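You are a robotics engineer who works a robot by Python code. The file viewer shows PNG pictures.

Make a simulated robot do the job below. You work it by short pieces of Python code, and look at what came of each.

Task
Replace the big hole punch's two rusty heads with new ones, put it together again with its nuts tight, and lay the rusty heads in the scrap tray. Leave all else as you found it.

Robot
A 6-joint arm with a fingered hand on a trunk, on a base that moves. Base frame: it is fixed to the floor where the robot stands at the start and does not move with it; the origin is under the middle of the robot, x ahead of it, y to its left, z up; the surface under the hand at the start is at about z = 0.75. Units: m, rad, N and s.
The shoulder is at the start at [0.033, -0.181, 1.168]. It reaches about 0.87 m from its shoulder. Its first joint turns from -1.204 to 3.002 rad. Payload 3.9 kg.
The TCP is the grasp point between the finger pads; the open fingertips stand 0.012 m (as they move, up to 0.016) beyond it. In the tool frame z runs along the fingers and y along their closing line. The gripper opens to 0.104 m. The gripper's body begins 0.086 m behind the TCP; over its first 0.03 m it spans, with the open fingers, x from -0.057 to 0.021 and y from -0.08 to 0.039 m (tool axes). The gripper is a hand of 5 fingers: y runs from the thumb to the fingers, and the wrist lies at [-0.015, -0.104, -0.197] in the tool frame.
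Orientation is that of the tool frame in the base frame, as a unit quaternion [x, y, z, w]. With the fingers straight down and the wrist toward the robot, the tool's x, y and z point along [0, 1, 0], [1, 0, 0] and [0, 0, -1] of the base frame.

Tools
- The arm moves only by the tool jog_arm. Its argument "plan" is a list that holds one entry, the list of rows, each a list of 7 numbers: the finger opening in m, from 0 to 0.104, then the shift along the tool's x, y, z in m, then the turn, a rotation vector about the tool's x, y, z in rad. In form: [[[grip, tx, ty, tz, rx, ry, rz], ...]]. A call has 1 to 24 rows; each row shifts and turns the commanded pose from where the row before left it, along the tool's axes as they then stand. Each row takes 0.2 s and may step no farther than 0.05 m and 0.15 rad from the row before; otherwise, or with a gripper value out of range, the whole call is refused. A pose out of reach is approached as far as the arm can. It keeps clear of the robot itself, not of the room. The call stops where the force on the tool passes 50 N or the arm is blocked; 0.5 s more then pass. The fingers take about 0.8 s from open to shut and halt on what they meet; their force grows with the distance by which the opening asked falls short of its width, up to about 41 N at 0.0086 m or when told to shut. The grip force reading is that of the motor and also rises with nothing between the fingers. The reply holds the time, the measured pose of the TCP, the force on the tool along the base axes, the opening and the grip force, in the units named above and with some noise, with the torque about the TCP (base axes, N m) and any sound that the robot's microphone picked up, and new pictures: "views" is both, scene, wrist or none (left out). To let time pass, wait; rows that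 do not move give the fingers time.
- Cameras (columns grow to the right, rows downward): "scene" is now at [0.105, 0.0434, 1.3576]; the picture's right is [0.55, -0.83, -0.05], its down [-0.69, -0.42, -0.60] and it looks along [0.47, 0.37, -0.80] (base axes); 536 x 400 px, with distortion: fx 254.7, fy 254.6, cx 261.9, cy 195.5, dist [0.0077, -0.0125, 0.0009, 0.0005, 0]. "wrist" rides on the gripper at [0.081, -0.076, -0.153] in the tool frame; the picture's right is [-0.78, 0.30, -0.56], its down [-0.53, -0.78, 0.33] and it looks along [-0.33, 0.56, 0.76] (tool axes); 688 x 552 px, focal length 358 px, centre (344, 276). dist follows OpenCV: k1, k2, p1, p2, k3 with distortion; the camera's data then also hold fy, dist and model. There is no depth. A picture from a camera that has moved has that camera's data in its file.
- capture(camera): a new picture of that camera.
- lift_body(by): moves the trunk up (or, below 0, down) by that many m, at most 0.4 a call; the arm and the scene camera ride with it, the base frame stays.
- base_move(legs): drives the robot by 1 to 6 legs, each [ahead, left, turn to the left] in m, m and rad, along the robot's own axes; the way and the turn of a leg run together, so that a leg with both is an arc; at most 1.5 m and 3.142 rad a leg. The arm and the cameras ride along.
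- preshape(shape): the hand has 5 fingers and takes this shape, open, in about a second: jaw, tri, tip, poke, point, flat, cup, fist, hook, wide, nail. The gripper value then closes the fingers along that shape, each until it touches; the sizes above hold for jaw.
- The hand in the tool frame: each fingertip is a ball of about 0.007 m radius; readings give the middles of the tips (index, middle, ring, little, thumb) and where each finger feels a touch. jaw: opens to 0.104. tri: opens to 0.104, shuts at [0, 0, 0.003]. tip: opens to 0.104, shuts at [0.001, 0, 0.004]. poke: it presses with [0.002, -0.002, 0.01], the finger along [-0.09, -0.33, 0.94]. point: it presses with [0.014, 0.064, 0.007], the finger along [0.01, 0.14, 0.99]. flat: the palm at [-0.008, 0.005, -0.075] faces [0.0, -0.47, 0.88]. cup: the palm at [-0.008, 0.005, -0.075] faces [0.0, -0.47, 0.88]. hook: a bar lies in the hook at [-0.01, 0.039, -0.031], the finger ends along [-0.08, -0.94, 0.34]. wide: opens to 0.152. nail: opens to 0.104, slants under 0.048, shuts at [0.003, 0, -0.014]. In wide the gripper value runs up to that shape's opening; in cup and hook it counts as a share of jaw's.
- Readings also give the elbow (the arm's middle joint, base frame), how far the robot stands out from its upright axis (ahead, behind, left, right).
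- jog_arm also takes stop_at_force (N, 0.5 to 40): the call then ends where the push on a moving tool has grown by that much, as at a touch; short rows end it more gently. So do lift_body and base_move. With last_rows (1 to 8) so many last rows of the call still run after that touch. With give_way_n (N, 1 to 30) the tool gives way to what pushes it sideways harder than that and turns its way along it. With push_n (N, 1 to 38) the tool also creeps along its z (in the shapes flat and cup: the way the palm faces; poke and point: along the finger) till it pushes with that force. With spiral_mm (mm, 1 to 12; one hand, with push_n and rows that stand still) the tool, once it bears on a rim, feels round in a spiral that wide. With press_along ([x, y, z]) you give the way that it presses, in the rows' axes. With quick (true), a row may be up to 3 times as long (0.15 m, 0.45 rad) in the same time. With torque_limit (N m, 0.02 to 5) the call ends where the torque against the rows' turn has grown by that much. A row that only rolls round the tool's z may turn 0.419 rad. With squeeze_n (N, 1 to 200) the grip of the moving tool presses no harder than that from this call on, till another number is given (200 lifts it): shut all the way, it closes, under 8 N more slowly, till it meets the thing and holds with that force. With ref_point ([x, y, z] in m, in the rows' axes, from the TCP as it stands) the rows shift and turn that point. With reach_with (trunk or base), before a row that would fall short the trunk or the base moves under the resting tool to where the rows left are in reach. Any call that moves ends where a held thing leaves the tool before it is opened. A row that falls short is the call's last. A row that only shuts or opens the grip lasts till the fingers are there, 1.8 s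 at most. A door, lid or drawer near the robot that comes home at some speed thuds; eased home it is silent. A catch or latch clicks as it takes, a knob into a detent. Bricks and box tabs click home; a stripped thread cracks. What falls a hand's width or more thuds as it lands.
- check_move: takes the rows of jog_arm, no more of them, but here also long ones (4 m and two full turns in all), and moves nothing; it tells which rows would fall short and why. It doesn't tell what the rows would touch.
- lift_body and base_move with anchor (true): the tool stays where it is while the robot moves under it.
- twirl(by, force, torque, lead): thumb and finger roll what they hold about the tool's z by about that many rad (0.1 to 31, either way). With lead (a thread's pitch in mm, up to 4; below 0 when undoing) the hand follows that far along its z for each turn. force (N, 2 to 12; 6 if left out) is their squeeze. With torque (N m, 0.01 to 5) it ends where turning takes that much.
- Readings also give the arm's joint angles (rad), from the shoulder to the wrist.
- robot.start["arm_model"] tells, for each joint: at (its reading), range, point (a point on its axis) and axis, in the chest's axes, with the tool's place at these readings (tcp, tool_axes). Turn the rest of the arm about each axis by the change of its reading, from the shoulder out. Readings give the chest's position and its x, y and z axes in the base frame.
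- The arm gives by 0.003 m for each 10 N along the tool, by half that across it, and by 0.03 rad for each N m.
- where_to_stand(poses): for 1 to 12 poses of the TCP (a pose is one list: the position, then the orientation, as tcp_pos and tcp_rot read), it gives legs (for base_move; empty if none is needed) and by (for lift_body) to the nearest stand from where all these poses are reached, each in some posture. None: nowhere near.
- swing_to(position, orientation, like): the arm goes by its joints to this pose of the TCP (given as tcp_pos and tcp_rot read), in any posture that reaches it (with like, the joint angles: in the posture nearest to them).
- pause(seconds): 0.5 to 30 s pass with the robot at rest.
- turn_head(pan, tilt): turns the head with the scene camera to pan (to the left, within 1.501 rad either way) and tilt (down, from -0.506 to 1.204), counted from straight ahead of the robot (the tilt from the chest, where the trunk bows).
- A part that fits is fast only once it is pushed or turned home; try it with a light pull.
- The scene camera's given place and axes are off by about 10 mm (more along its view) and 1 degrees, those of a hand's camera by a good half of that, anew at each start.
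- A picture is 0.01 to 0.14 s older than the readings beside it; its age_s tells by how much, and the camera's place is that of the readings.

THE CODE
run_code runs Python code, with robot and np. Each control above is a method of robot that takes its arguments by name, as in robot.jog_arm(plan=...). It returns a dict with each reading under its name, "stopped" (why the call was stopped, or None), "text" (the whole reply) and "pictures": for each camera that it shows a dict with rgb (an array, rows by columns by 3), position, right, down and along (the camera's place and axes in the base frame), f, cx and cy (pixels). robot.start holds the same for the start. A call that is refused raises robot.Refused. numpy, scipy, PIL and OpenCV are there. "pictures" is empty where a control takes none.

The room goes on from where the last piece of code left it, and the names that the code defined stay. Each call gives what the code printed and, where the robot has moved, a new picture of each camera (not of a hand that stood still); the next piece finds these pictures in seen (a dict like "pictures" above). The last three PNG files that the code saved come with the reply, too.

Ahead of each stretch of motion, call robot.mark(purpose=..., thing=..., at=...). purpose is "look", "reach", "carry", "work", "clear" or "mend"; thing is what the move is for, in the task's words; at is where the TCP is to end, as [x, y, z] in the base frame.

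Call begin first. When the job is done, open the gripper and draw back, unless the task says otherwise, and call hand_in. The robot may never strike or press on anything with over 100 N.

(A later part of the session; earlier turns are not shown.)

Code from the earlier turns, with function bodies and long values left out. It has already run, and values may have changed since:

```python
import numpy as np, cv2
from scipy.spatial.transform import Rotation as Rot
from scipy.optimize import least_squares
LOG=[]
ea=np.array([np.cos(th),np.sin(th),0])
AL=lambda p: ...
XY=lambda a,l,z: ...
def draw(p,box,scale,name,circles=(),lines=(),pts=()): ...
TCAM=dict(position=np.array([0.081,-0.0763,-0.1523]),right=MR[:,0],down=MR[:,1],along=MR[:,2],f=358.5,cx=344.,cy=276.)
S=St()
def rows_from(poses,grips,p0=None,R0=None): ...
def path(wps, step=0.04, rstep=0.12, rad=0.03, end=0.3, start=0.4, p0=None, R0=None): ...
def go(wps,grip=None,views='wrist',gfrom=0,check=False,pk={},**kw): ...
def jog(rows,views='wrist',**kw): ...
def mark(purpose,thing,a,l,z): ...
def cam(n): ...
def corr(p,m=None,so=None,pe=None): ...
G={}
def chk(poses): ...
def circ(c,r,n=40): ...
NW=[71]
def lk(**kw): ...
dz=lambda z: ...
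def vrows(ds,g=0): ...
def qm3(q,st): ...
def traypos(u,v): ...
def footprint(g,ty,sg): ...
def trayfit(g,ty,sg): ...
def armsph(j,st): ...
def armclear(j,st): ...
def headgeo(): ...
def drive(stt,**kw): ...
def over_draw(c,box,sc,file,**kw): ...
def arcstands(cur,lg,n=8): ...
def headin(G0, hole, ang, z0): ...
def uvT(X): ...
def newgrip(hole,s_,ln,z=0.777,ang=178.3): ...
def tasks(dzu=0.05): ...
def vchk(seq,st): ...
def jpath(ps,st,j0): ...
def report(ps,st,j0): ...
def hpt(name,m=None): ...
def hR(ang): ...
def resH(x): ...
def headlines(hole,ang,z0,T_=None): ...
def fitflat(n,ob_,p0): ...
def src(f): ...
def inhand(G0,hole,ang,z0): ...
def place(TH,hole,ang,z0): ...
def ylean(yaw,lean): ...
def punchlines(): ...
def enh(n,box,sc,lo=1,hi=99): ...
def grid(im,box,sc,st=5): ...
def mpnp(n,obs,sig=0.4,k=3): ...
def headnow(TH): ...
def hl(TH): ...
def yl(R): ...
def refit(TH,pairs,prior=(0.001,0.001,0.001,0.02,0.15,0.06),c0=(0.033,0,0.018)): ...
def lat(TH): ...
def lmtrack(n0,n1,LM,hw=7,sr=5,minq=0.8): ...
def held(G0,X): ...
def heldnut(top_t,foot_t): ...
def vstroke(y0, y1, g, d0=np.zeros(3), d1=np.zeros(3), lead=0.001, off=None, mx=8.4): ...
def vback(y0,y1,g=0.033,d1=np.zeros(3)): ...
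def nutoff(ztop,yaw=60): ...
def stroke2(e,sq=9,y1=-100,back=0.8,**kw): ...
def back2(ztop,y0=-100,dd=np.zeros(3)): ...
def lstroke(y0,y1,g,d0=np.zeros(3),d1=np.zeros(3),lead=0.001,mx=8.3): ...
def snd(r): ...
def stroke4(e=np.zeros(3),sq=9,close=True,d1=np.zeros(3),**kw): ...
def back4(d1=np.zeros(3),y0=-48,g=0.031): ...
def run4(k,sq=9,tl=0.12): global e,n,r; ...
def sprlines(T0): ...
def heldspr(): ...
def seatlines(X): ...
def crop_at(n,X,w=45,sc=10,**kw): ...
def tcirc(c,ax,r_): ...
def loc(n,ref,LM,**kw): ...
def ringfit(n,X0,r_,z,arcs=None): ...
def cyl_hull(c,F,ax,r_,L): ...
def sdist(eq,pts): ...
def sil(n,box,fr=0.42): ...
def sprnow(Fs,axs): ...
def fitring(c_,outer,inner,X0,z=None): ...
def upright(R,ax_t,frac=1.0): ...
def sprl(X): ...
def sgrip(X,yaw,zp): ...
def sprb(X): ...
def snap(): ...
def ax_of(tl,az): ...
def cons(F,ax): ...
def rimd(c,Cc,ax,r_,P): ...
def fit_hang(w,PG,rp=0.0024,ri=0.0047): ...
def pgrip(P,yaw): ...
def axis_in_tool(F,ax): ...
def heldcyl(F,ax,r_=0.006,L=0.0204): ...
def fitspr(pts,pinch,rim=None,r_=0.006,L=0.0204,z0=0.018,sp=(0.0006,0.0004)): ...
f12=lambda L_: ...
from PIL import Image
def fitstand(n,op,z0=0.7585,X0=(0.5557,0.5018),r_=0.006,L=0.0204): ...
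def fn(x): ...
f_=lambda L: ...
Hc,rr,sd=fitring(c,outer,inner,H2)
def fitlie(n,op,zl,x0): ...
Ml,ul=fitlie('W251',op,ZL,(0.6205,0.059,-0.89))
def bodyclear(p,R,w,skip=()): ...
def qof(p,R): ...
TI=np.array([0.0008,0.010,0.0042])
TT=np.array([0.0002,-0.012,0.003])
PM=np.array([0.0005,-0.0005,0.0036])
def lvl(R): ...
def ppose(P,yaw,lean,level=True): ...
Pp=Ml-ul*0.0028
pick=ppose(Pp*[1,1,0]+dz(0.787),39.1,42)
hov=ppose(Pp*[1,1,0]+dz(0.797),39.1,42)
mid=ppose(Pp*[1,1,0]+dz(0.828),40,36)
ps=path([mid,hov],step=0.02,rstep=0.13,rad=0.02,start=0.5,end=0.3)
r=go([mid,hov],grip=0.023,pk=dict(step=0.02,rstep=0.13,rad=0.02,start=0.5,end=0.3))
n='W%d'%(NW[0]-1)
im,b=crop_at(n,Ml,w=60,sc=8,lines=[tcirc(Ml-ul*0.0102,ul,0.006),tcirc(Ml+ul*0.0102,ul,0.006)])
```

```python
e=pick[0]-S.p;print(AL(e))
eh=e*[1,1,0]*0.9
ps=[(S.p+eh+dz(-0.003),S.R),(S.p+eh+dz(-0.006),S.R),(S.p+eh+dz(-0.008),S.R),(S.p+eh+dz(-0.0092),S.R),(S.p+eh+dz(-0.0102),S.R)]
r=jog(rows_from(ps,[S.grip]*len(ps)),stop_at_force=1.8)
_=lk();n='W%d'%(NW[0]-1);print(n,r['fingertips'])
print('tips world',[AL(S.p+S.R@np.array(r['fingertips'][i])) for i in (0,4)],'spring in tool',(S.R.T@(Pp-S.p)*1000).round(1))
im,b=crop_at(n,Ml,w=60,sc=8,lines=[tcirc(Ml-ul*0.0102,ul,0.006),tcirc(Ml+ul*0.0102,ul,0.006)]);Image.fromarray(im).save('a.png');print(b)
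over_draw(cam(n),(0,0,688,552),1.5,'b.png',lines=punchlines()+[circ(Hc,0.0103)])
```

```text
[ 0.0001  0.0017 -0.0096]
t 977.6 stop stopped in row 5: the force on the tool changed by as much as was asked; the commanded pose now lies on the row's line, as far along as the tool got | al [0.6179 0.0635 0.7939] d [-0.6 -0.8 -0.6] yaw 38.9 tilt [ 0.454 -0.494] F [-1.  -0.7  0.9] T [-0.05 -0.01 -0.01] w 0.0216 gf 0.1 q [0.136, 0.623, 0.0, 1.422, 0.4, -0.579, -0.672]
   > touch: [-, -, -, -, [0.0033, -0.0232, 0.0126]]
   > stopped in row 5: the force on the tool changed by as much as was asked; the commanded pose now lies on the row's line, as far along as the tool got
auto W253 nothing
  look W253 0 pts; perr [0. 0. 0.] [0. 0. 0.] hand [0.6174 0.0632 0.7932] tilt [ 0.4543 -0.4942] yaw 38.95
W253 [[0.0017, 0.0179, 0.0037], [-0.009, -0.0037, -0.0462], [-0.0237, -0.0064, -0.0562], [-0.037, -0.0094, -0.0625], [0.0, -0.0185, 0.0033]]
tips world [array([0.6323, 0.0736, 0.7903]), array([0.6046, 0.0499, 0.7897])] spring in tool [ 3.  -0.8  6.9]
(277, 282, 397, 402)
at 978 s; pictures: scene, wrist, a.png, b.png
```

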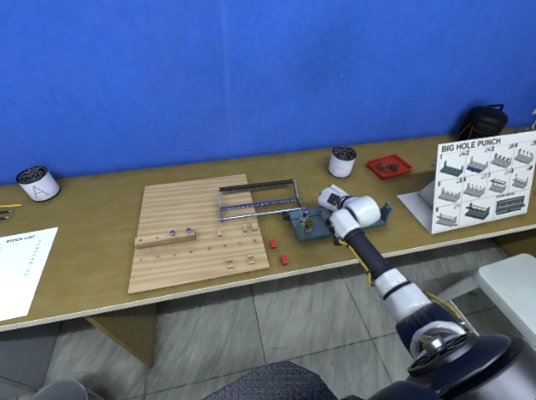

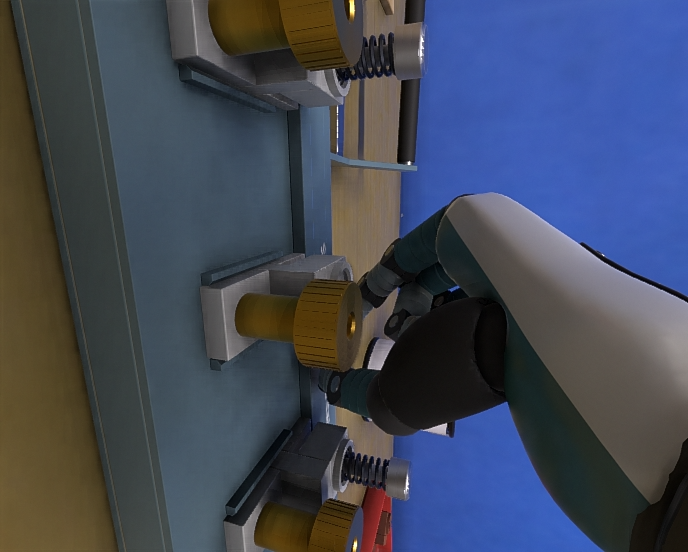

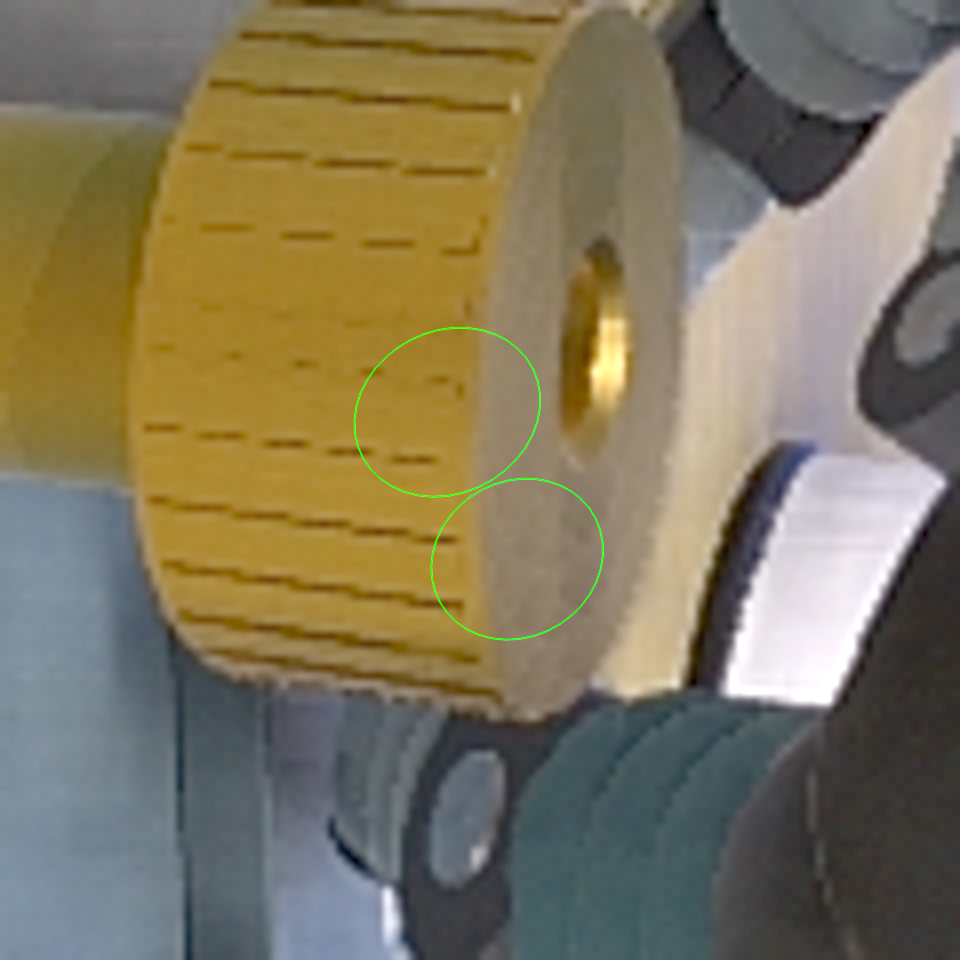

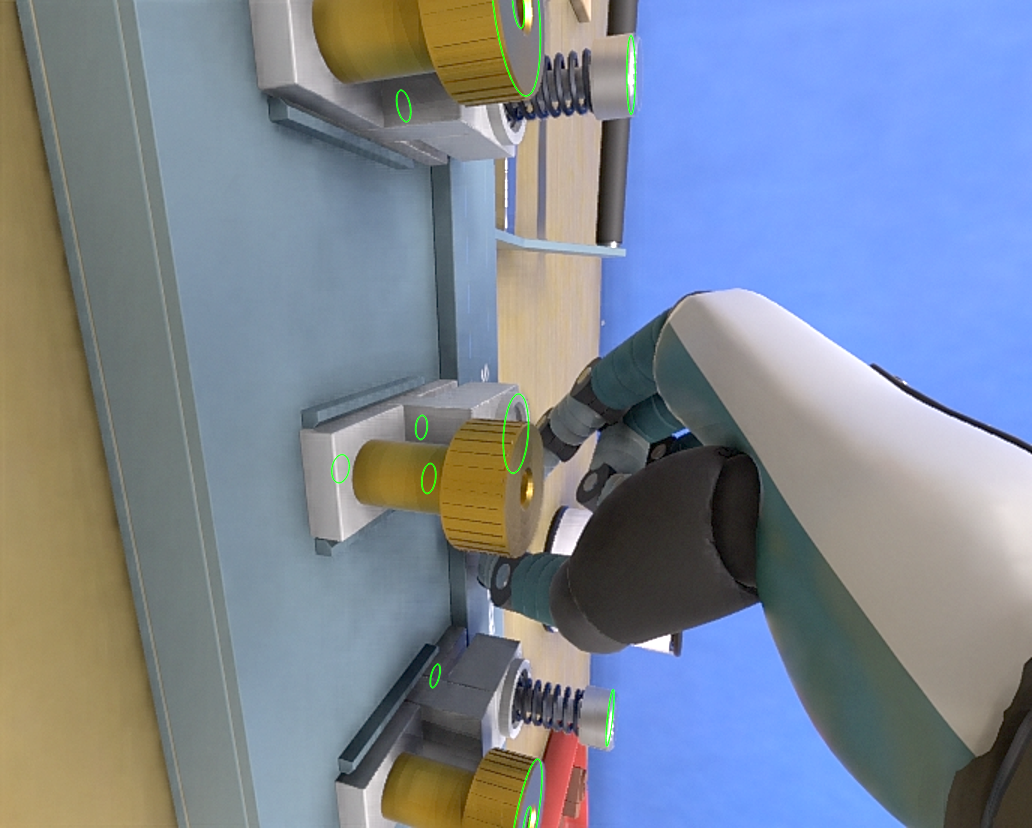

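```python
best=None
for sg in (1,-1):
    Rn=Rot.from_rotvec(ul*sg*np.radians(7.5)).as_matrix()@S.R
    if (Rn@(TI-TT))[2]<0: best=Rn
Rn=best;pn=Pp*[1,1,0]+dz(0.7880)-Rn@PM
ft=np.array(S.r['fingertips'])
print('open',[AL(pn+Rn@ft[i]) for i in (0,4)],'nail',AL(pn+Rn@[0.0033,-0.0232,0.0126]),'closed',AL(pn+Rn@TI),AL(pn+Rn@TT),bodyclear(pn,Rn,0.022))
ps=path([(pn,Rn)],step=0.005,rstep=0.05,start=0.6,end=0.5)
r=jog(rows_from(ps,[S.grip]*len(ps)),stop_at_force=3)
_=lk();n='W%d'%(NW[0]-1);print(n,r['fingertips'])
print('tips world',[AL(S.p+S.R@np.array(r['fingertips'][i])) for i in (0,4)],'spring in tool',(S.R.T@(Pp-S.p)*1000).round(1))
im,b=crop_at(n,Ml,w=60,sc=8,lines=[tcirc(Ml-ul*0.0102,ul,0.006),tcirc(Ml+ul*0.0102,ul,0.006)]);Image.fromarray(im).save('a.png');print(b)
over_draw(cam(n),(0,0,688,552),1.5,'b.png',lines=punchlines()+[circ(Hc,0.0103)])
```

```text
open [array([0.6323, 0.0732, 0.7858]), array([0.6048, 0.0497, 0.7899])] nail [0.603  0.0433 0.7811] closed [0.6269 0.0675 0.7866] [0.6096 0.054  0.7895] [(6.8, 'ledge', 'I'), (11.7, 'nut2', 'T')]
t 978.9 stop None | al [0.6178 0.0632 0.7915] d [-0.1 -0.5 -1.9] yaw 38.9 tilt [ 0.38  -0.553] F [-0.3  0.6  0.7] T [ 0.01  0.01 -0.01] w 0.0241 gf 0.0 q [0.199, 0.588, 0.0, 1.403, 0.344, -0.726, -0.738]
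auto W254 nothing
  look W254 0 pts; perr [0. 0. 0.] [0. 0. 0.] hand [0.6175 0.0629 0.7905] tilt [ 0.3801 -0.5531] yaw 38.92
W254 [[0.0017, 0.0179, 0.0037], [-0.009, -0.0037, -0.0462], [-0.0237, -0.0064, -0.0562], [-0.037, -0.0094, -0.0625], [0.0006, -0.0198, 0.0031]]
tips world [array([0.632 , 0.073 , 0.7853]), array([0.6031, 0.0491, 0.7891])] spring in tool [1.4 0.  4.7]
(282, 282, 402, 402)
at 979 s; pictures: scene, wrist, a.png, b.png
```

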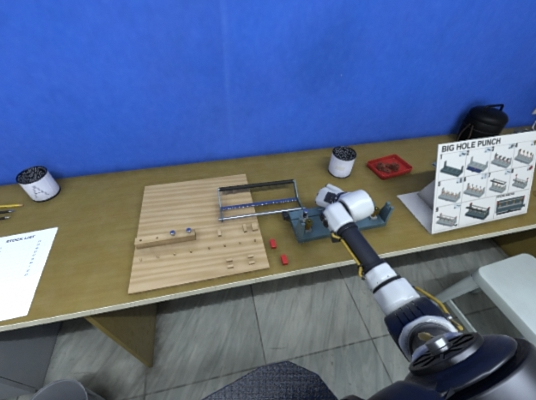

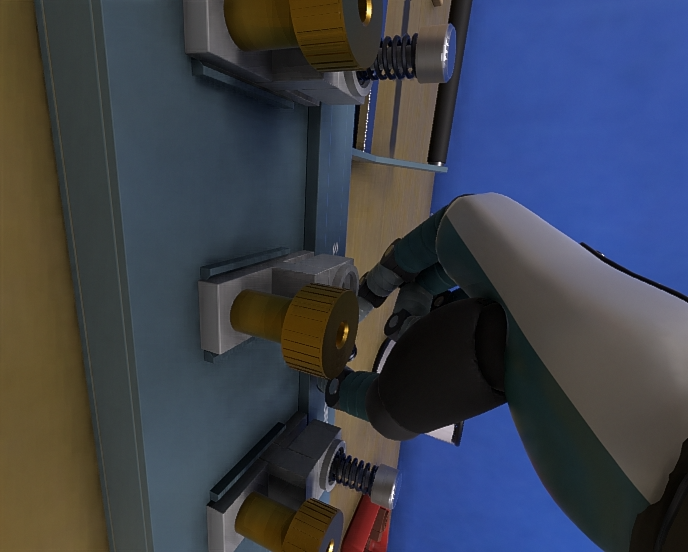

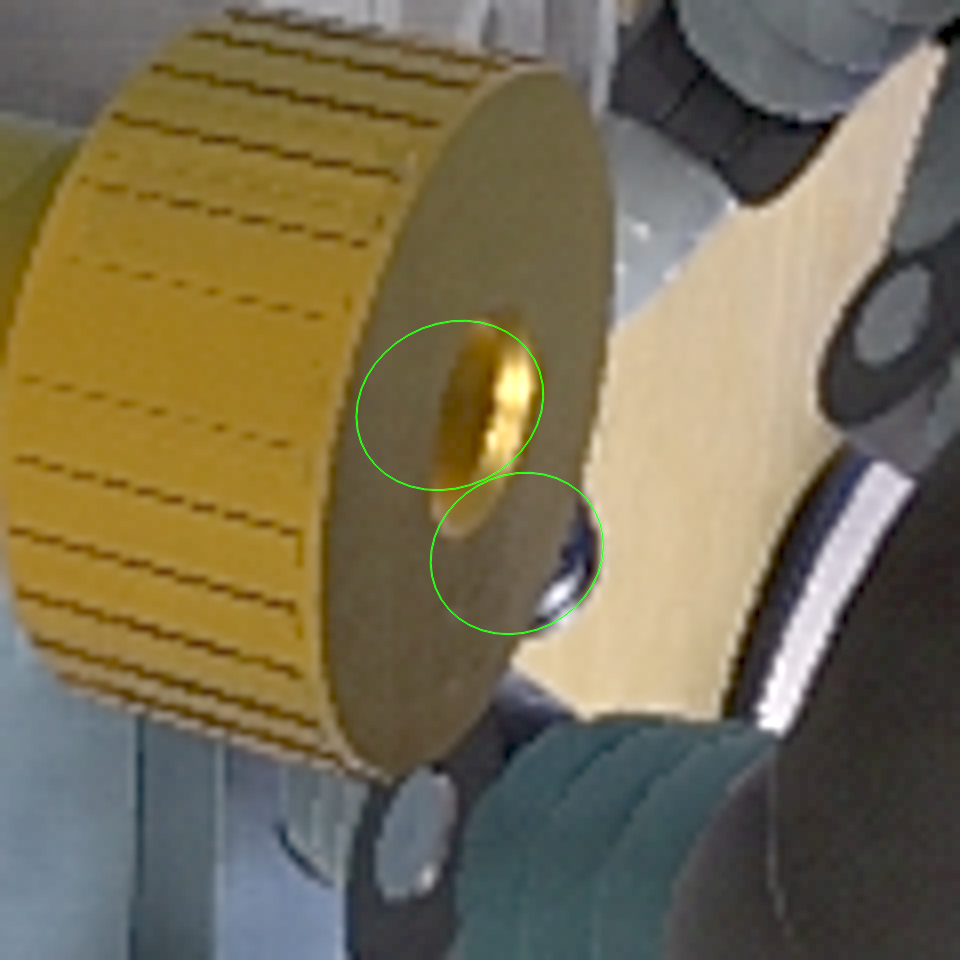

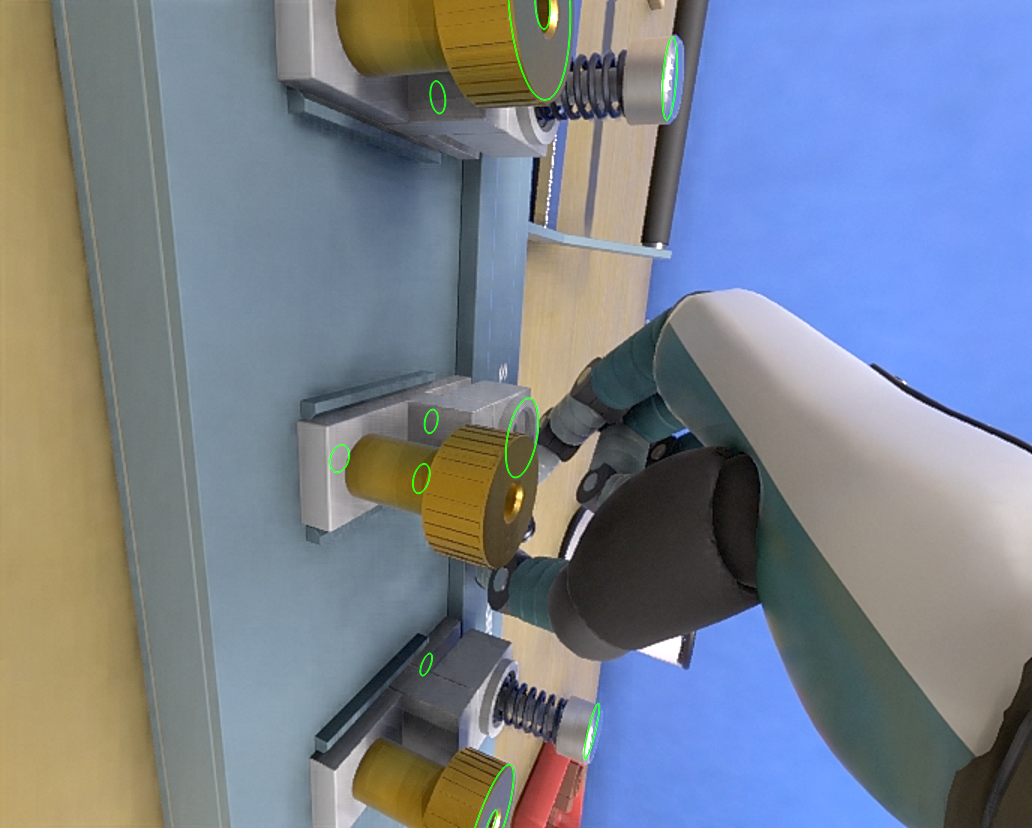

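```python
r=jog([[0,0,0,0,0,0,0]],squeeze_n=2.5)
_=lk();n='W%d'%(NW[0]-1);print(n,r['fingertips'])
print('tips world',[AL(S.p+S.R@np.array(r['fingertips'][i])) for i in (0,4)],'spring in tool',(S.R.T@(Pp-S.p)*1000).round(1))
im,b=crop_at(n,Ml,w=60,sc=8,lines=[tcirc(Ml-ul*0.0102,ul,0.006),tcirc(Ml+ul*0.0102,ul,0.006)]);Image.fromarray(im).save('a.png');print(b)
```

```text
t 980.0 stop None | al [0.618  0.0634 0.7918] d [-0.1 -0.5 -1.8] yaw 39.0 tilt [ 0.382 -0.553] F [0.8 0.5 1.7] T [ 0.07 -0.06 -0.04] w 0.0074 gf 2.3 q [0.199, 0.588, 0.0, 1.403, 0.344, -0.724, -0.738]
   > mean force: [-0.2, 0.06, 1.28]
   > touch: [[0.0023, 0.0081, 0.0061], -, -, -, [0.0003, -0.0054, 0.0034]]
auto W255 nothing
  look W255 0 pts; perr [0. 0. 0.] [0. 0. 0.] hand [0.6177 0.0631 0.7908] tilt [ 0.3817 -0.5522] yaw 38.98
W255 [[0.0004, 0.0104, 0.0043], [-0.0086, -0.0038, -0.0491], [-0.0256, -0.0059, -0.0567], [-0.036, -0.0076, -0.0642], [-0.0003, -0.0126, 0.0023]]
tips world [array([0.6272, 0.0674, 0.7867]), array([0.609 , 0.0537, 0.7902])] spring in tool [ 1.7 -0.2  5. ]
(281, 282, 401, 402)
at 980 s; pictures: scene, wrist, a.png
```

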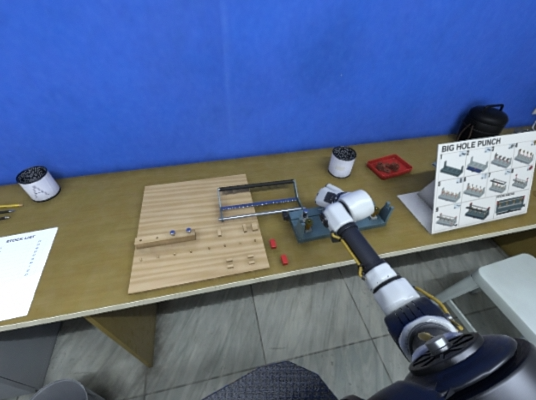

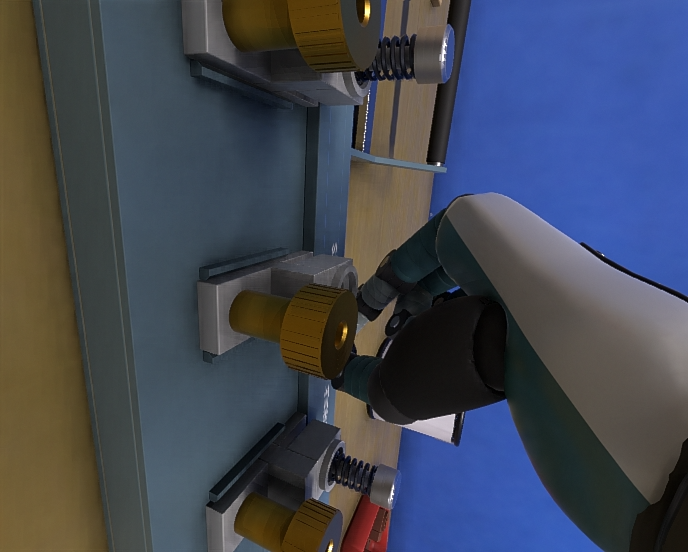

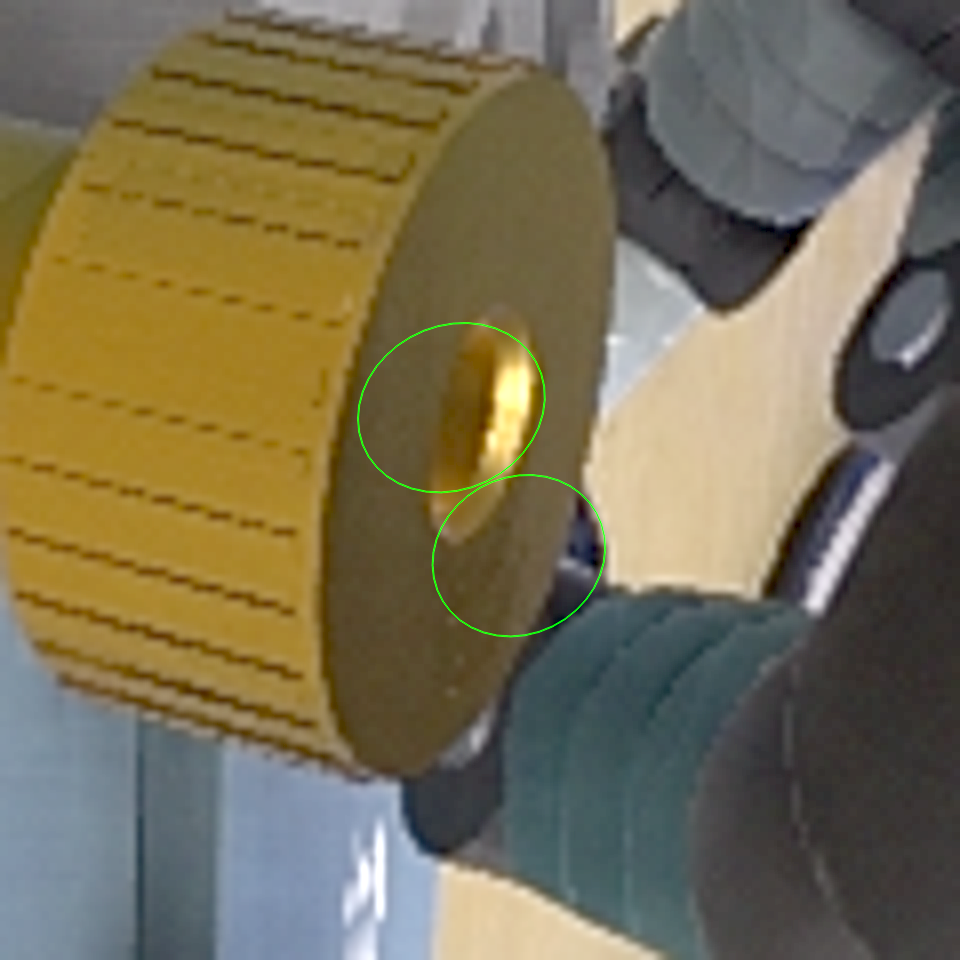

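```python
G['sprlie']=(S.p.copy(),S.R.copy())
Mt=S.R.T@(Ml-S.p);ut=S.R.T@ul
mark('mend','spring of head 2',0.5548,0.453,0.778)
r=jog(vrows([0.003,0.006,0.008,0.008]))
_=lk();n='W%d'%(NW[0]-1);print(n,r['fingertips'])
Fs=Mt+ut*0.0102;axs=-ut;print((Fs*1000).round(1),axs.round(3))
bx=(300,305,380,385)
im=draw(cam(n),bx,12,None,lines=heldcyl(Fs,axs));Image.fromarray(np.clip((im/255.)**0.6*340,0,255).astype(np.uint8)).save('a.png')
```

```text
t 981.3 stop None | al [0.6177 0.0634 0.8162] d [-0.4 -0.  -1.3] yaw 39.0 tilt [ 0.382 -0.553] F [-0.1  0.3  0.2] T [ 0.02 -0.   -0.02] w 0.0073 gf 2.5 q [0.19, 0.625, 0.0, 1.475, 0.358, -0.785, -0.707]
   > touch: [[0.0009, 0.0048, 0.0041], -, -, -, [-0.0001, -0.0065, 0.0029]]
  look W256 2 pts; perr [0. 0. 0.] [0. 0. 0.] hand [0.6175 0.0634 0.8153] tilt [ 0.3813 -0.5522] yaw 39.00
W256 [[0.001, 0.0097, 0.0042], [-0.0095, -0.0046, -0.0525], [-0.0247, -0.0074, -0.0586], [-0.0368, -0.0074, -0.0658], [-0.0003, -0.0126, 0.0023]]
[-8.  -0.2 13.7] [ 0.743 -0.003 -0.669]
at 981 s; pictures: scene, wrist, a.png
```

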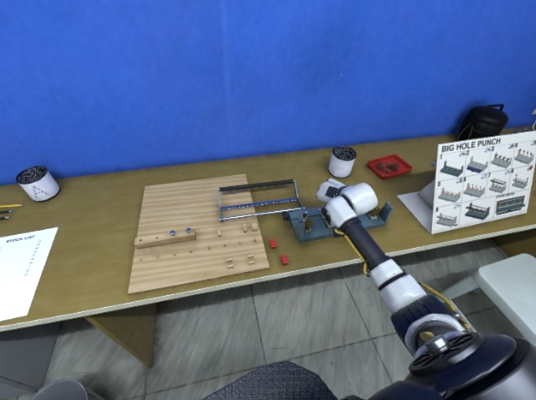

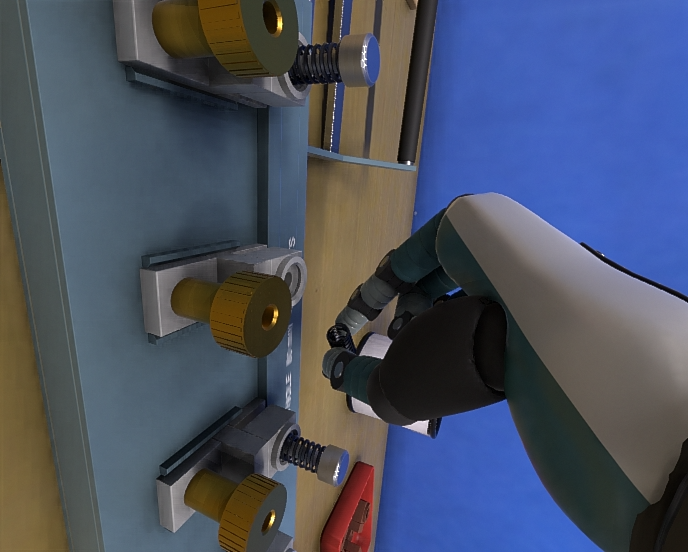

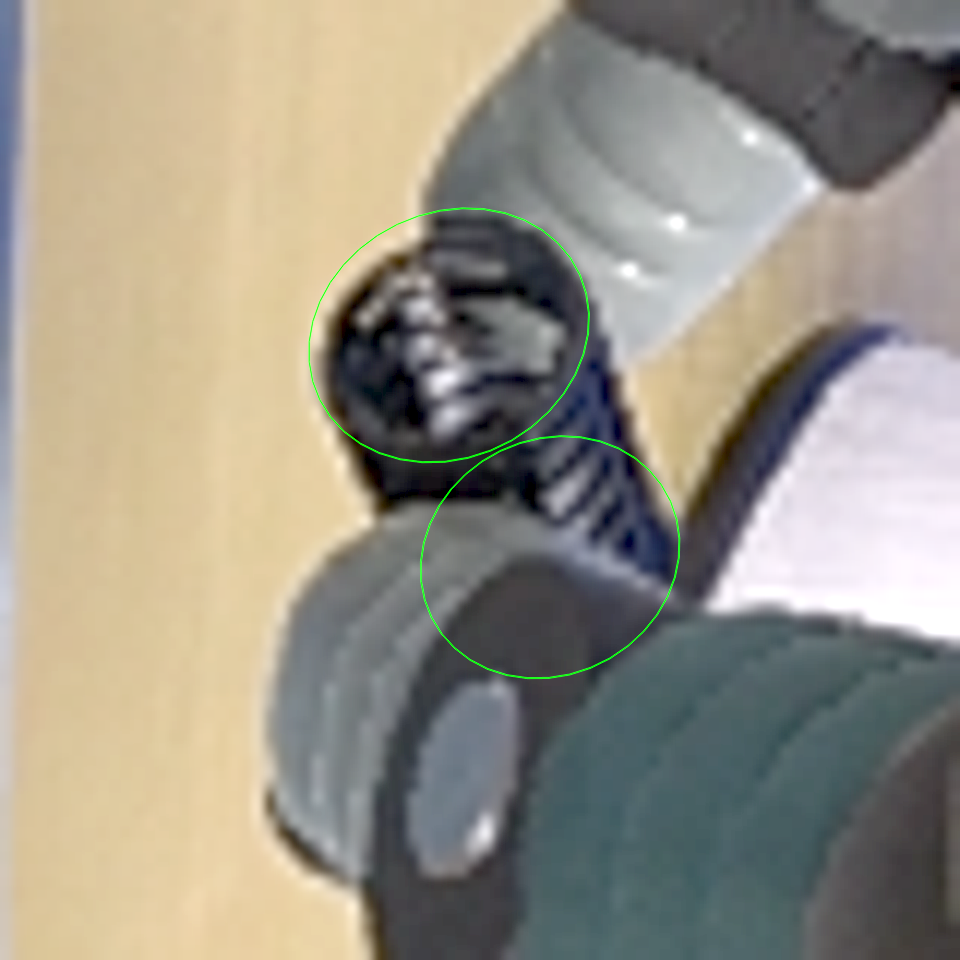

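```python
bx=(320,315,365,362)
Image.fromarray(np.array(grid(enh('W256',bx,20,0.5,70),bx,20))).save('a.png')
print(AL(G['spr4_park'][0]) if 'spr4_park' in G else list(G))
```

```text
[0.5558 0.4541 0.7764]
at 981 s; pictures: a.png
```

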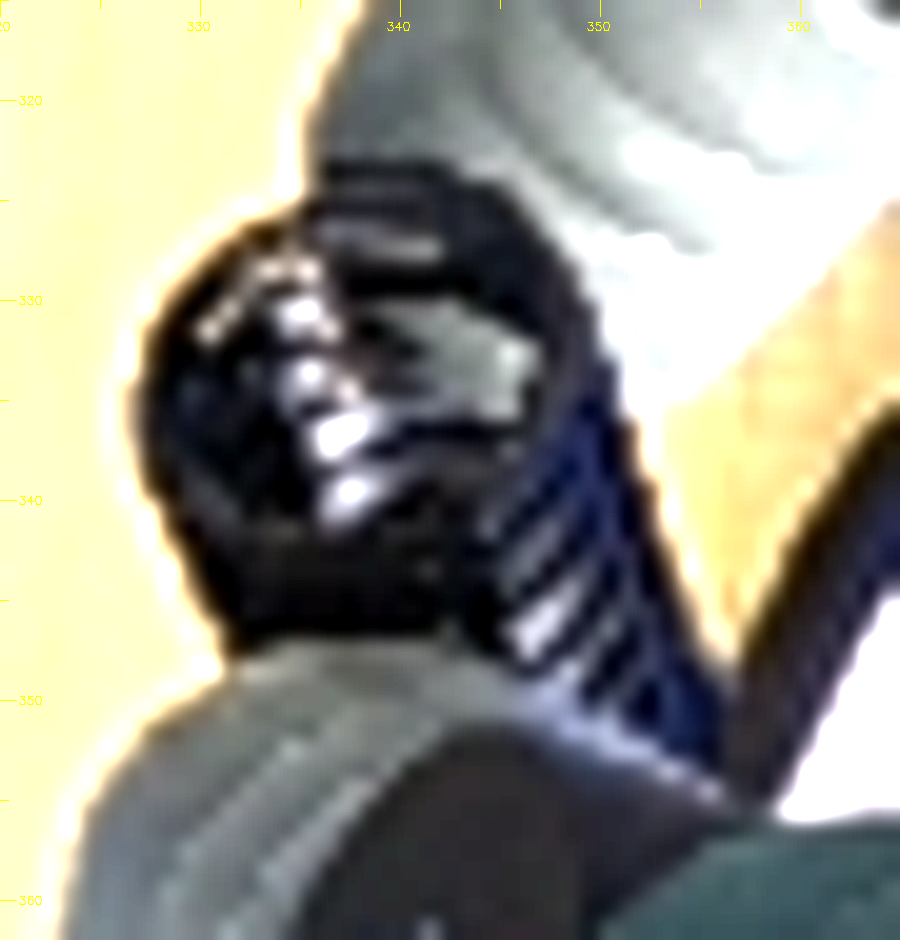

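```python
op=np.array([(228,648),(195,580),(160,510),(138,420),(150,340),(200,265),(265,220),(340,165),(430,160),(500,180),(560,245),(600,320),(632,420),(665,530),(700,630),(730,690)])/20+[320,315]
tcm=corr(TCAM)
def fitgen(op,F0,ax0,pinch,sF=0.002,sA=0.08,sP=0.0012):
    def get(x):
        a_=Rot.from_rotvec(x[3:]).as_matrix()@ax0;return x[:3],a_
    def fn(x):
        F,a_=get(x);d=np.array(pinch)-F;d-=a_*(d@a_)
        return np.r_[sdist(cyl_hull(tcm,F,a_,0.006,0.0204),op)/0.4,(F-F0)/sF,x[3:]/sA,d/[sP,0.0005,sP]]
    s_=least_squares(fn,np.r_[F0,0,0,0],x_scale=[.001]*3+[.05]*3);F,a_=get(s_.x)
    print((F*1000).round(1),a_.round(3),'sd',(np.sqrt(np.diag(np.linalg.inv(s_.jac.T@s_.jac)))*[1000,1000,1000,57,57,57]).round(1),np.std(s_.fun[:len(op)])*0.4);return F,a_
Fl,axl=fitgen(op,Fs,axs,(0.0006,-0.0009,0.0037))
bx=(300,305,380,385)
im=draw(cam('W256'),bx,12,None,lines=heldcyl(Fl,axl));Image.fromarray(np.clip((im/255.)**0.6*340,0,255).astype(np.uint8)).save('a.png')
PG6=XY(0.5550,0.4531,0.769)
Rv=upright(ylean(15,-43),axl,0.4);print(yl(Rv),AL(Rv@axl))
hov6=(PG6+dz(0.007)-Rv@Fl,Rv);end6=(PG6+dz(-0.0075)-Rv@Fl,Rv)
wps=[(XY(0.612,0.07,0.872),ylean(36,30)),(XY(0.60,0.25,0.895),ylean(25,-2)),(XY(0.562,0.44,0.86),ylean(16,-38)),hov6]
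ps=path(wps,step=0.035,rstep=0.135,rad=0.04,start=0.4,end=0.25);print(len(ps))
for p_,R_ in ps+[end6]: print(AL(p_),np.round(yl(R_),1),qof(p_,R_),bodyclear(p_,R_,0.01))
print(chk(ps+[end6])['text'][:300])
```

```text
[-8.2 -1.1 13.6] [ 0.725  0.022 -0.688] sd [0.6 0.8 0.7 3.9 1.9 3.8] 0.35632185777374037
(np.float64(15.0), np.float64(-44.4)) [0.0032 0.0388 0.9992]
17
[0.6162 0.0649 0.8283] [38.4 39.3] (array([ 0.2 ,  0.66,  1.49,  0.43, -0.83, -0.68]), 0.0001) [(26.1, 'pin3', 'T'), (28.6, 'blk3', 'T')]
[0.6137 0.069  0.8542] [37.  33.7] (array([ 0.21,  0.73,  1.55,  0.54, -0.92, -0.61]), 0.0) [(37.0, 'pin3', 'T'), (50.3, 'blk3', 'T')]
[0.6107 0.0912 0.8729] [35.1 27.2] (array([ 0.25,  0.75,  1.61,  0.61, -1.03, -0.51]), 0.0) [(61.8, 'nut2', 'T'), (63.6, 'pin3', 'T')]
[0.6085 0.1226 0.8787] [32.8 20.7] (array([ 0.3 ,  0.7 ,  1.63,  0.63, -1.15, -0.44]), 0.0) [(64.7, 'nut2', 'T'), (64.7, 'pin1', 'I')]
[0.6063 0.1562 0.883 ] [30.7 14.7] (array([ 0.35,  0.65,  1.65,  0.63, -1.24, -0.36]), 0.0001) [(48.3, 'pin1', 'T'), (69.8, 'nut1', 'T')]
[0.604  0.1899 0.8873] [28.7  8.7] (array([ 0.39,  0.59,  1.66,  0.63, -1.33, -0.28]), 0.0001) [(46.6, 'pin1', 'T'), (55.9, 'postL', 'T')]
[0.6016 0.2236 0.8913] [26.6  2.7] (array([ 0.43,  0.53,  1.67,  0.64, -1.4 , -0.2 ]), 0.0001) [(52.2, 'postL', 'T'), (58.9, 'pin1', 'T')]
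[0.5977 0.2573 0.8916] [24.7 -3.3] (array([ 0.46,  0.47,  1.68,  0.65, -1.44, -0.12]), 0.0001) [(59.6, 'postL', 'T'), (80.7, 'pin1', 'T')]
[0.5919 0.2905 0.8875] [23.1 -9.7] (array([ 0.45,  0.43,  1.69,  0.68, -1.45, -0.04]), 0.0001) [(77.8, 'postL', 'T'), (84.7, 'lever', 'I')]
[0.5853 0.3233 0.8815] [ 21.5 -15.9] (array([ 0.44,  0.39,  1.69,  0.7 , -1.43,  0.04]), 0.0001) [(82.3, 'lever', 'I'), (96.7, 'postL', 'L')]
[0.5788 0.3561 0.8755] [ 20.  -22.1] (array([ 0.42,  0.34,  1.7 ,  0.73, -1.41,  0.1 ]), 0.0) [(80.8, 'lever', 'I'), (98.0, 'postL', 'B')]
[0.5722 0.3889 0.8694] [ 18.4 -28.3] (array([ 0.4 ,  0.29,  1.7 ,  0.75, -1.38,  0.16]), 0.0) [(80.2, 'lever', 'I'), (98.5, 'postL', 'B')]
[0.5661 0.4191 0.8618] [ 16.7 -35.1] (array([ 0.38,  0.24,  1.68,  0.78, -1.33,  0.22]), 0.0) [(77.6, 'lever', 'R'), (101.5, 'table', 'T')]
[0.561  0.4408 0.8414] [ 15.7 -39.7] (array([ 0.36,  0.2 ,  1.64,  0.81, -1.26,  0.21]), 0.0) [(60.3, 'lever', 'L'), (81.2, 'table', 'T')]
[0.5588 0.4462 0.8167] [ 15.4 -42. ] (array([ 0.34,  0.2 ,  1.58,  0.86, -1.19,  0.17]), 0.0) [(45.1, 'lever', 'R'), (56.6, 'table', 'T')]
[0.5575 0.4486 0.7999] [ 15.1 -43.6] (array([ 0.33,  0.19,  1.53,  0.89, -1.14,  0.13]), 0.0) [(36.4, 'lever', 'B'), (39.8, 'table', 'T')]
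[0.5569 0.4498 0.7915] [ 15.  -44.4] (array([ 0.33,  0.19,  1.5 ,  0.92, -1.12,  0.11]), 0.0) [(29.6, 'lever', 'B'), (31.4, 'table', 'T')]
[0.5569 0.4498 0.777 ] [ 15.  -44.4] (array([ 0.33,  0.19,  1.45,  0.93, -1.09,  0.07]), 0.0) [(16.9, 'table', 'T'), (21.1, 'lever', 'B')]
every row is in reach
fingertips at the last pose, as now bent (base frame): [[0.439, 0.58, 0.773], [0.449, 0.532, 0.806], [0.454, 0.517, 0.8], [0.46, 0.504, 0.796], [0.42, 0.567, 0.772]]
at 981 s; pictures: scene, wrist, a.png
```

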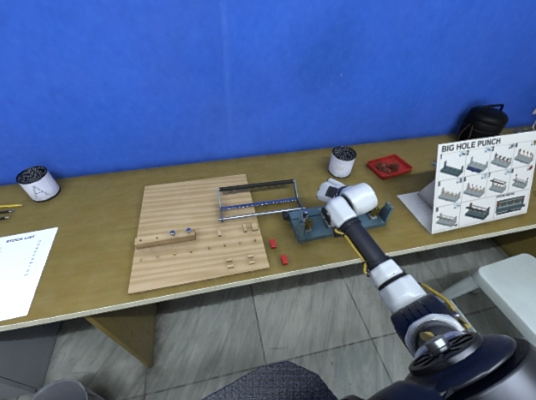

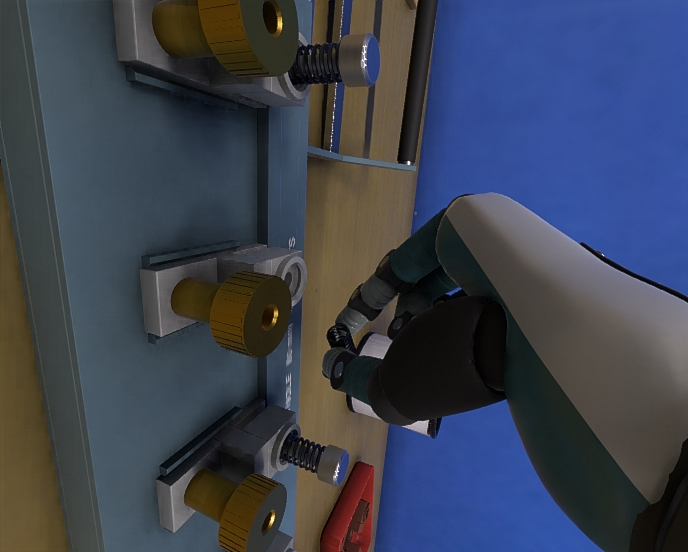

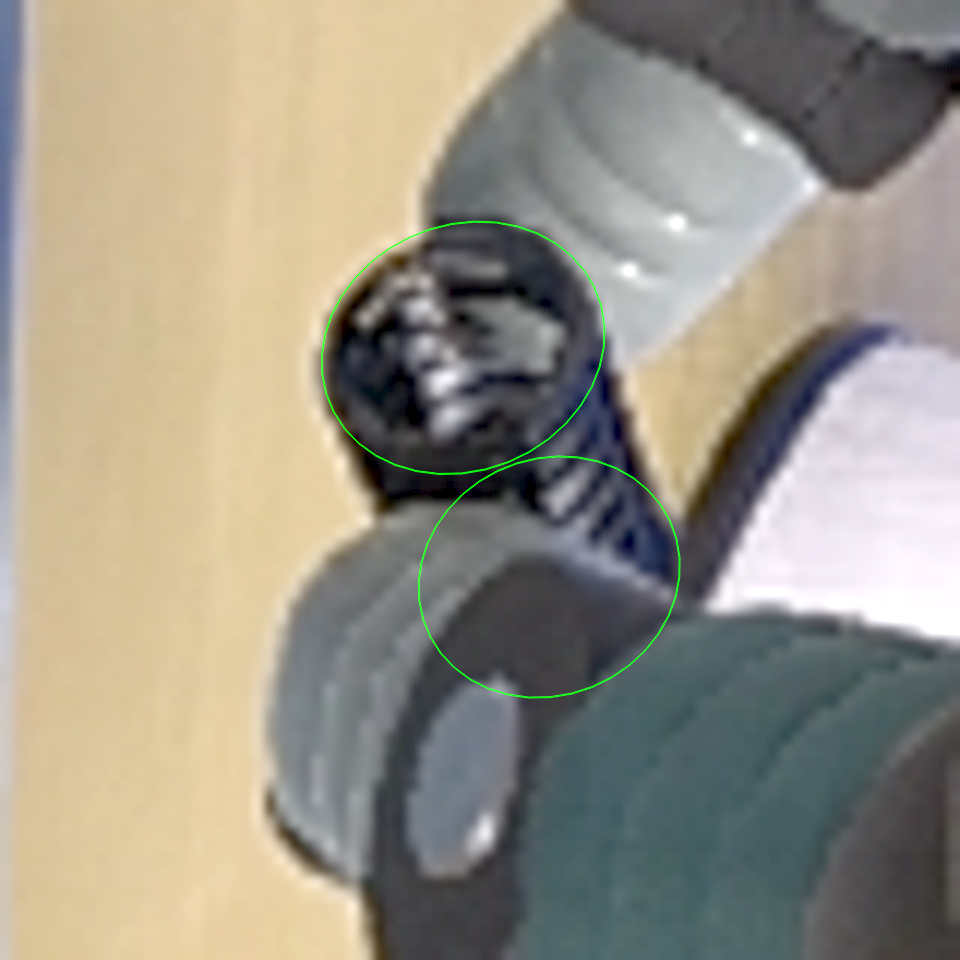

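```python
r=go(wps,pk=dict(step=0.035,rstep=0.135,rad=0.04,start=0.4,end=0.25))
_=lk();n='W%d'%(NW[0]-1);print(n,r['fingertips'])
print('foot',AL(S.p+S.R@Fl),AL(S.R@axl))
def pegl(X): return [circ(X*[1,1,0]+dz(0.7585),0.003),circ(X*[1,1,0]+dz(0.769),0.003)]
PEGS=[XY(0.5550,0.4531,0.769),XY(0.5557,0.5018,0.769),XY(0.5566,0.5574,0.769),XY(0.5576,0.6061,0.769),XY(0.5591,0.6544,0.769)]
bx=(300,305,380,385)
im=draw(cam(n),bx,12,None,lines=heldcyl(Fl,axl)+pegl(PEGS[0]));Image.fromarray(np.clip((im/255.)**0.6*340,0,255).astype(np.uint8)).save('a.png')
over_draw(cam(n),(100,100,450,450),3,'b.png',lines=sum([pegl(X) for X in PEGS],[]))
```

```text
t 985.0 stop None | al [0.5592 0.4507 0.7895] d [-0.6 -1.1  0.6] yaw 14.7 tilt [-0.172  0.677] F [-0.1 -0.3  0. ] T [-0.01 -0.02  0.01] w 0.0073 gf 2.5 q [0.323, 0.185, 0.0, 1.504, 0.901, -1.119, 0.112]
   > touch: [[0.001, 0.0046, 0.0032], -, -, -, [0.0001, -0.0051, 0.0026]]
  look W257 4 pts; perr [-0.2 -0.1 -0.2] [-0.3  0.1  0.5] hand [0.5585 0.4501 0.7895] tilt [-0.1718  0.6762] yaw 14.79
W257 [[0.001, 0.0097, 0.0042], [-0.0095, -0.0046, -0.0525], [-0.0247, -0.0074, -0.0586], [-0.0368, -0.0074, -0.0658], [-0.0003, -0.0126, 0.0023]]
foot [0.5567 0.4533 0.774 ] [0.0022 0.0414 0.9991]
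at 985 s; pictures: scene, wrist, a.png, b.png
```

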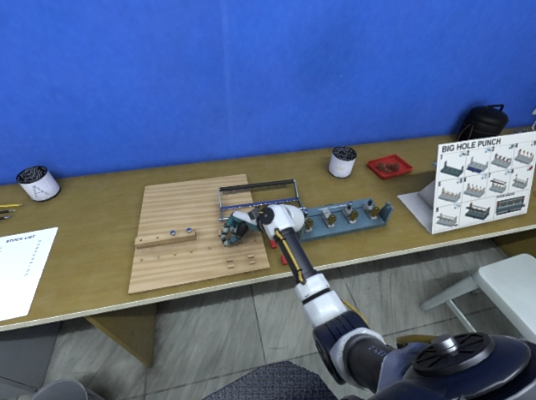

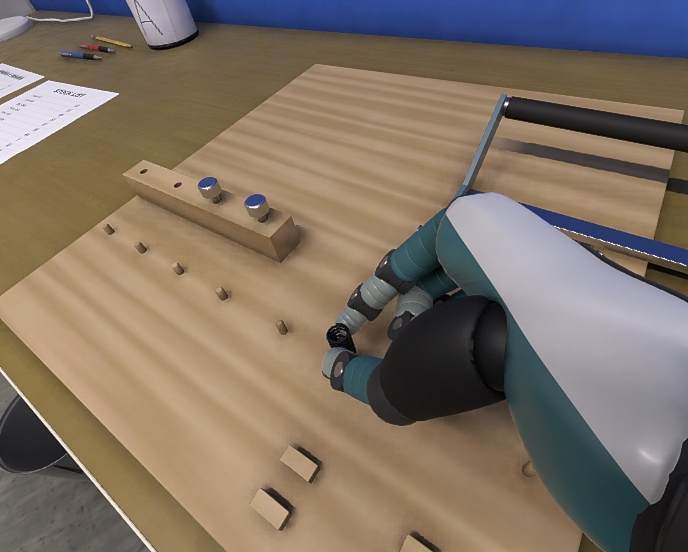

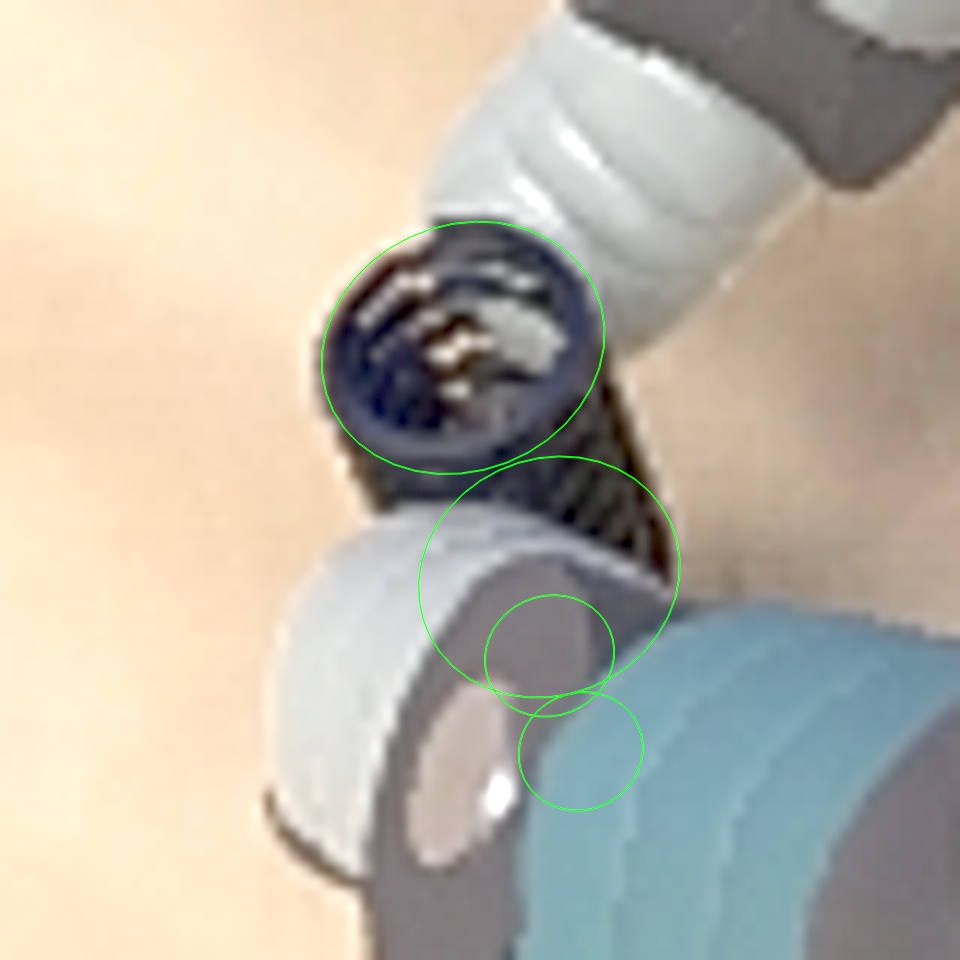

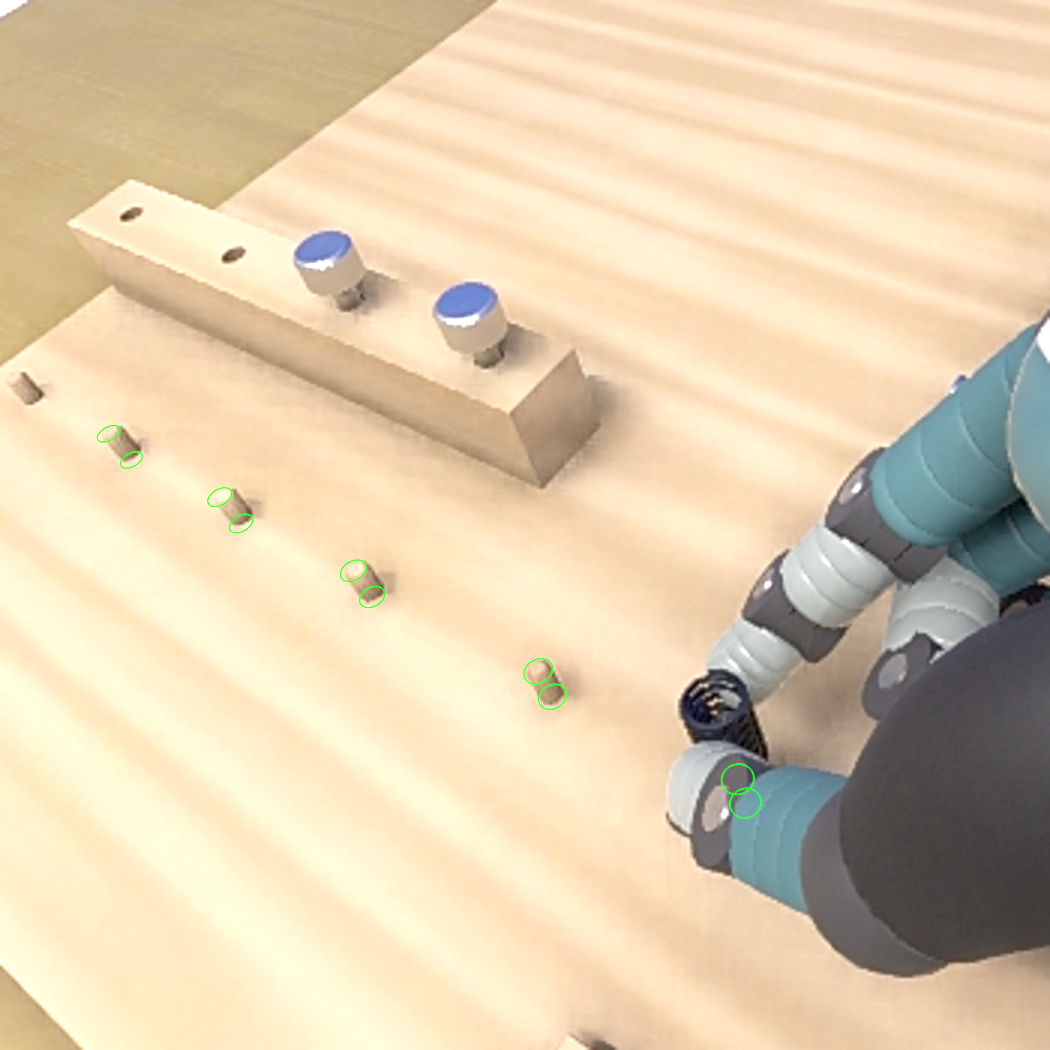

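```python
e=ea*-0.0013
ps=[(S.p+e+dz(-z_),S.R) for z_ in (0.0025,0.005,0.0075,0.010,0.0125)]
r=jog(rows_from(ps,[0]*len(ps)),stop_at_force=1.5)
_=lk();n='W%d'%(NW[0]-1);print(n,r['fingertips'])
print('foot',AL(S.p+S.R@Fl),AL(S.R@axl))
bx=(300,305,380,385)
im=draw(cam(n),bx,12,None,lines=heldcyl(Fl,axl)+pegl(PEGS[0]));Image.fromarray(np.clip((im/255.)**0.6*340,0,255).astype(np.uint8)).save('a.png')
```

```text
t 986.3 stop None | al [0.5577 0.4497 0.7764] d [ 0.6  0.7 -0.3] yaw 14.7 tilt [-0.171  0.675] F [ 0.1 -1.1 -0.3] T [0.01 0.04 0.04] w 0.0073 gf 1.7 q [0.319, 0.182, 0.0, 1.471, 0.909, -1.096, 0.08]
   > touch: [[0.0017, 0.0046, 0.0046], -, -, -, [0.0005, -0.0057, 0.003]]
  look W258 4 pts; perr [-0.4  0.2  0.2] [ 0.4 -0.1  1.1] hand [0.5572 0.4501 0.777 ] tilt [-0.1719  0.6753] yaw 14.81
W258 [[0.001, 0.0097, 0.0042], [-0.0095, -0.0046, -0.0525], [-0.0247, -0.0074, -0.0586], [-0.0368, -0.0074, -0.0658], [-0.0003, -0.0126, 0.0023]]
foot [0.5554 0.4534 0.7615] [0.002  0.0426 0.9991]
at 986 s; pictures: scene, wrist, a.png
```

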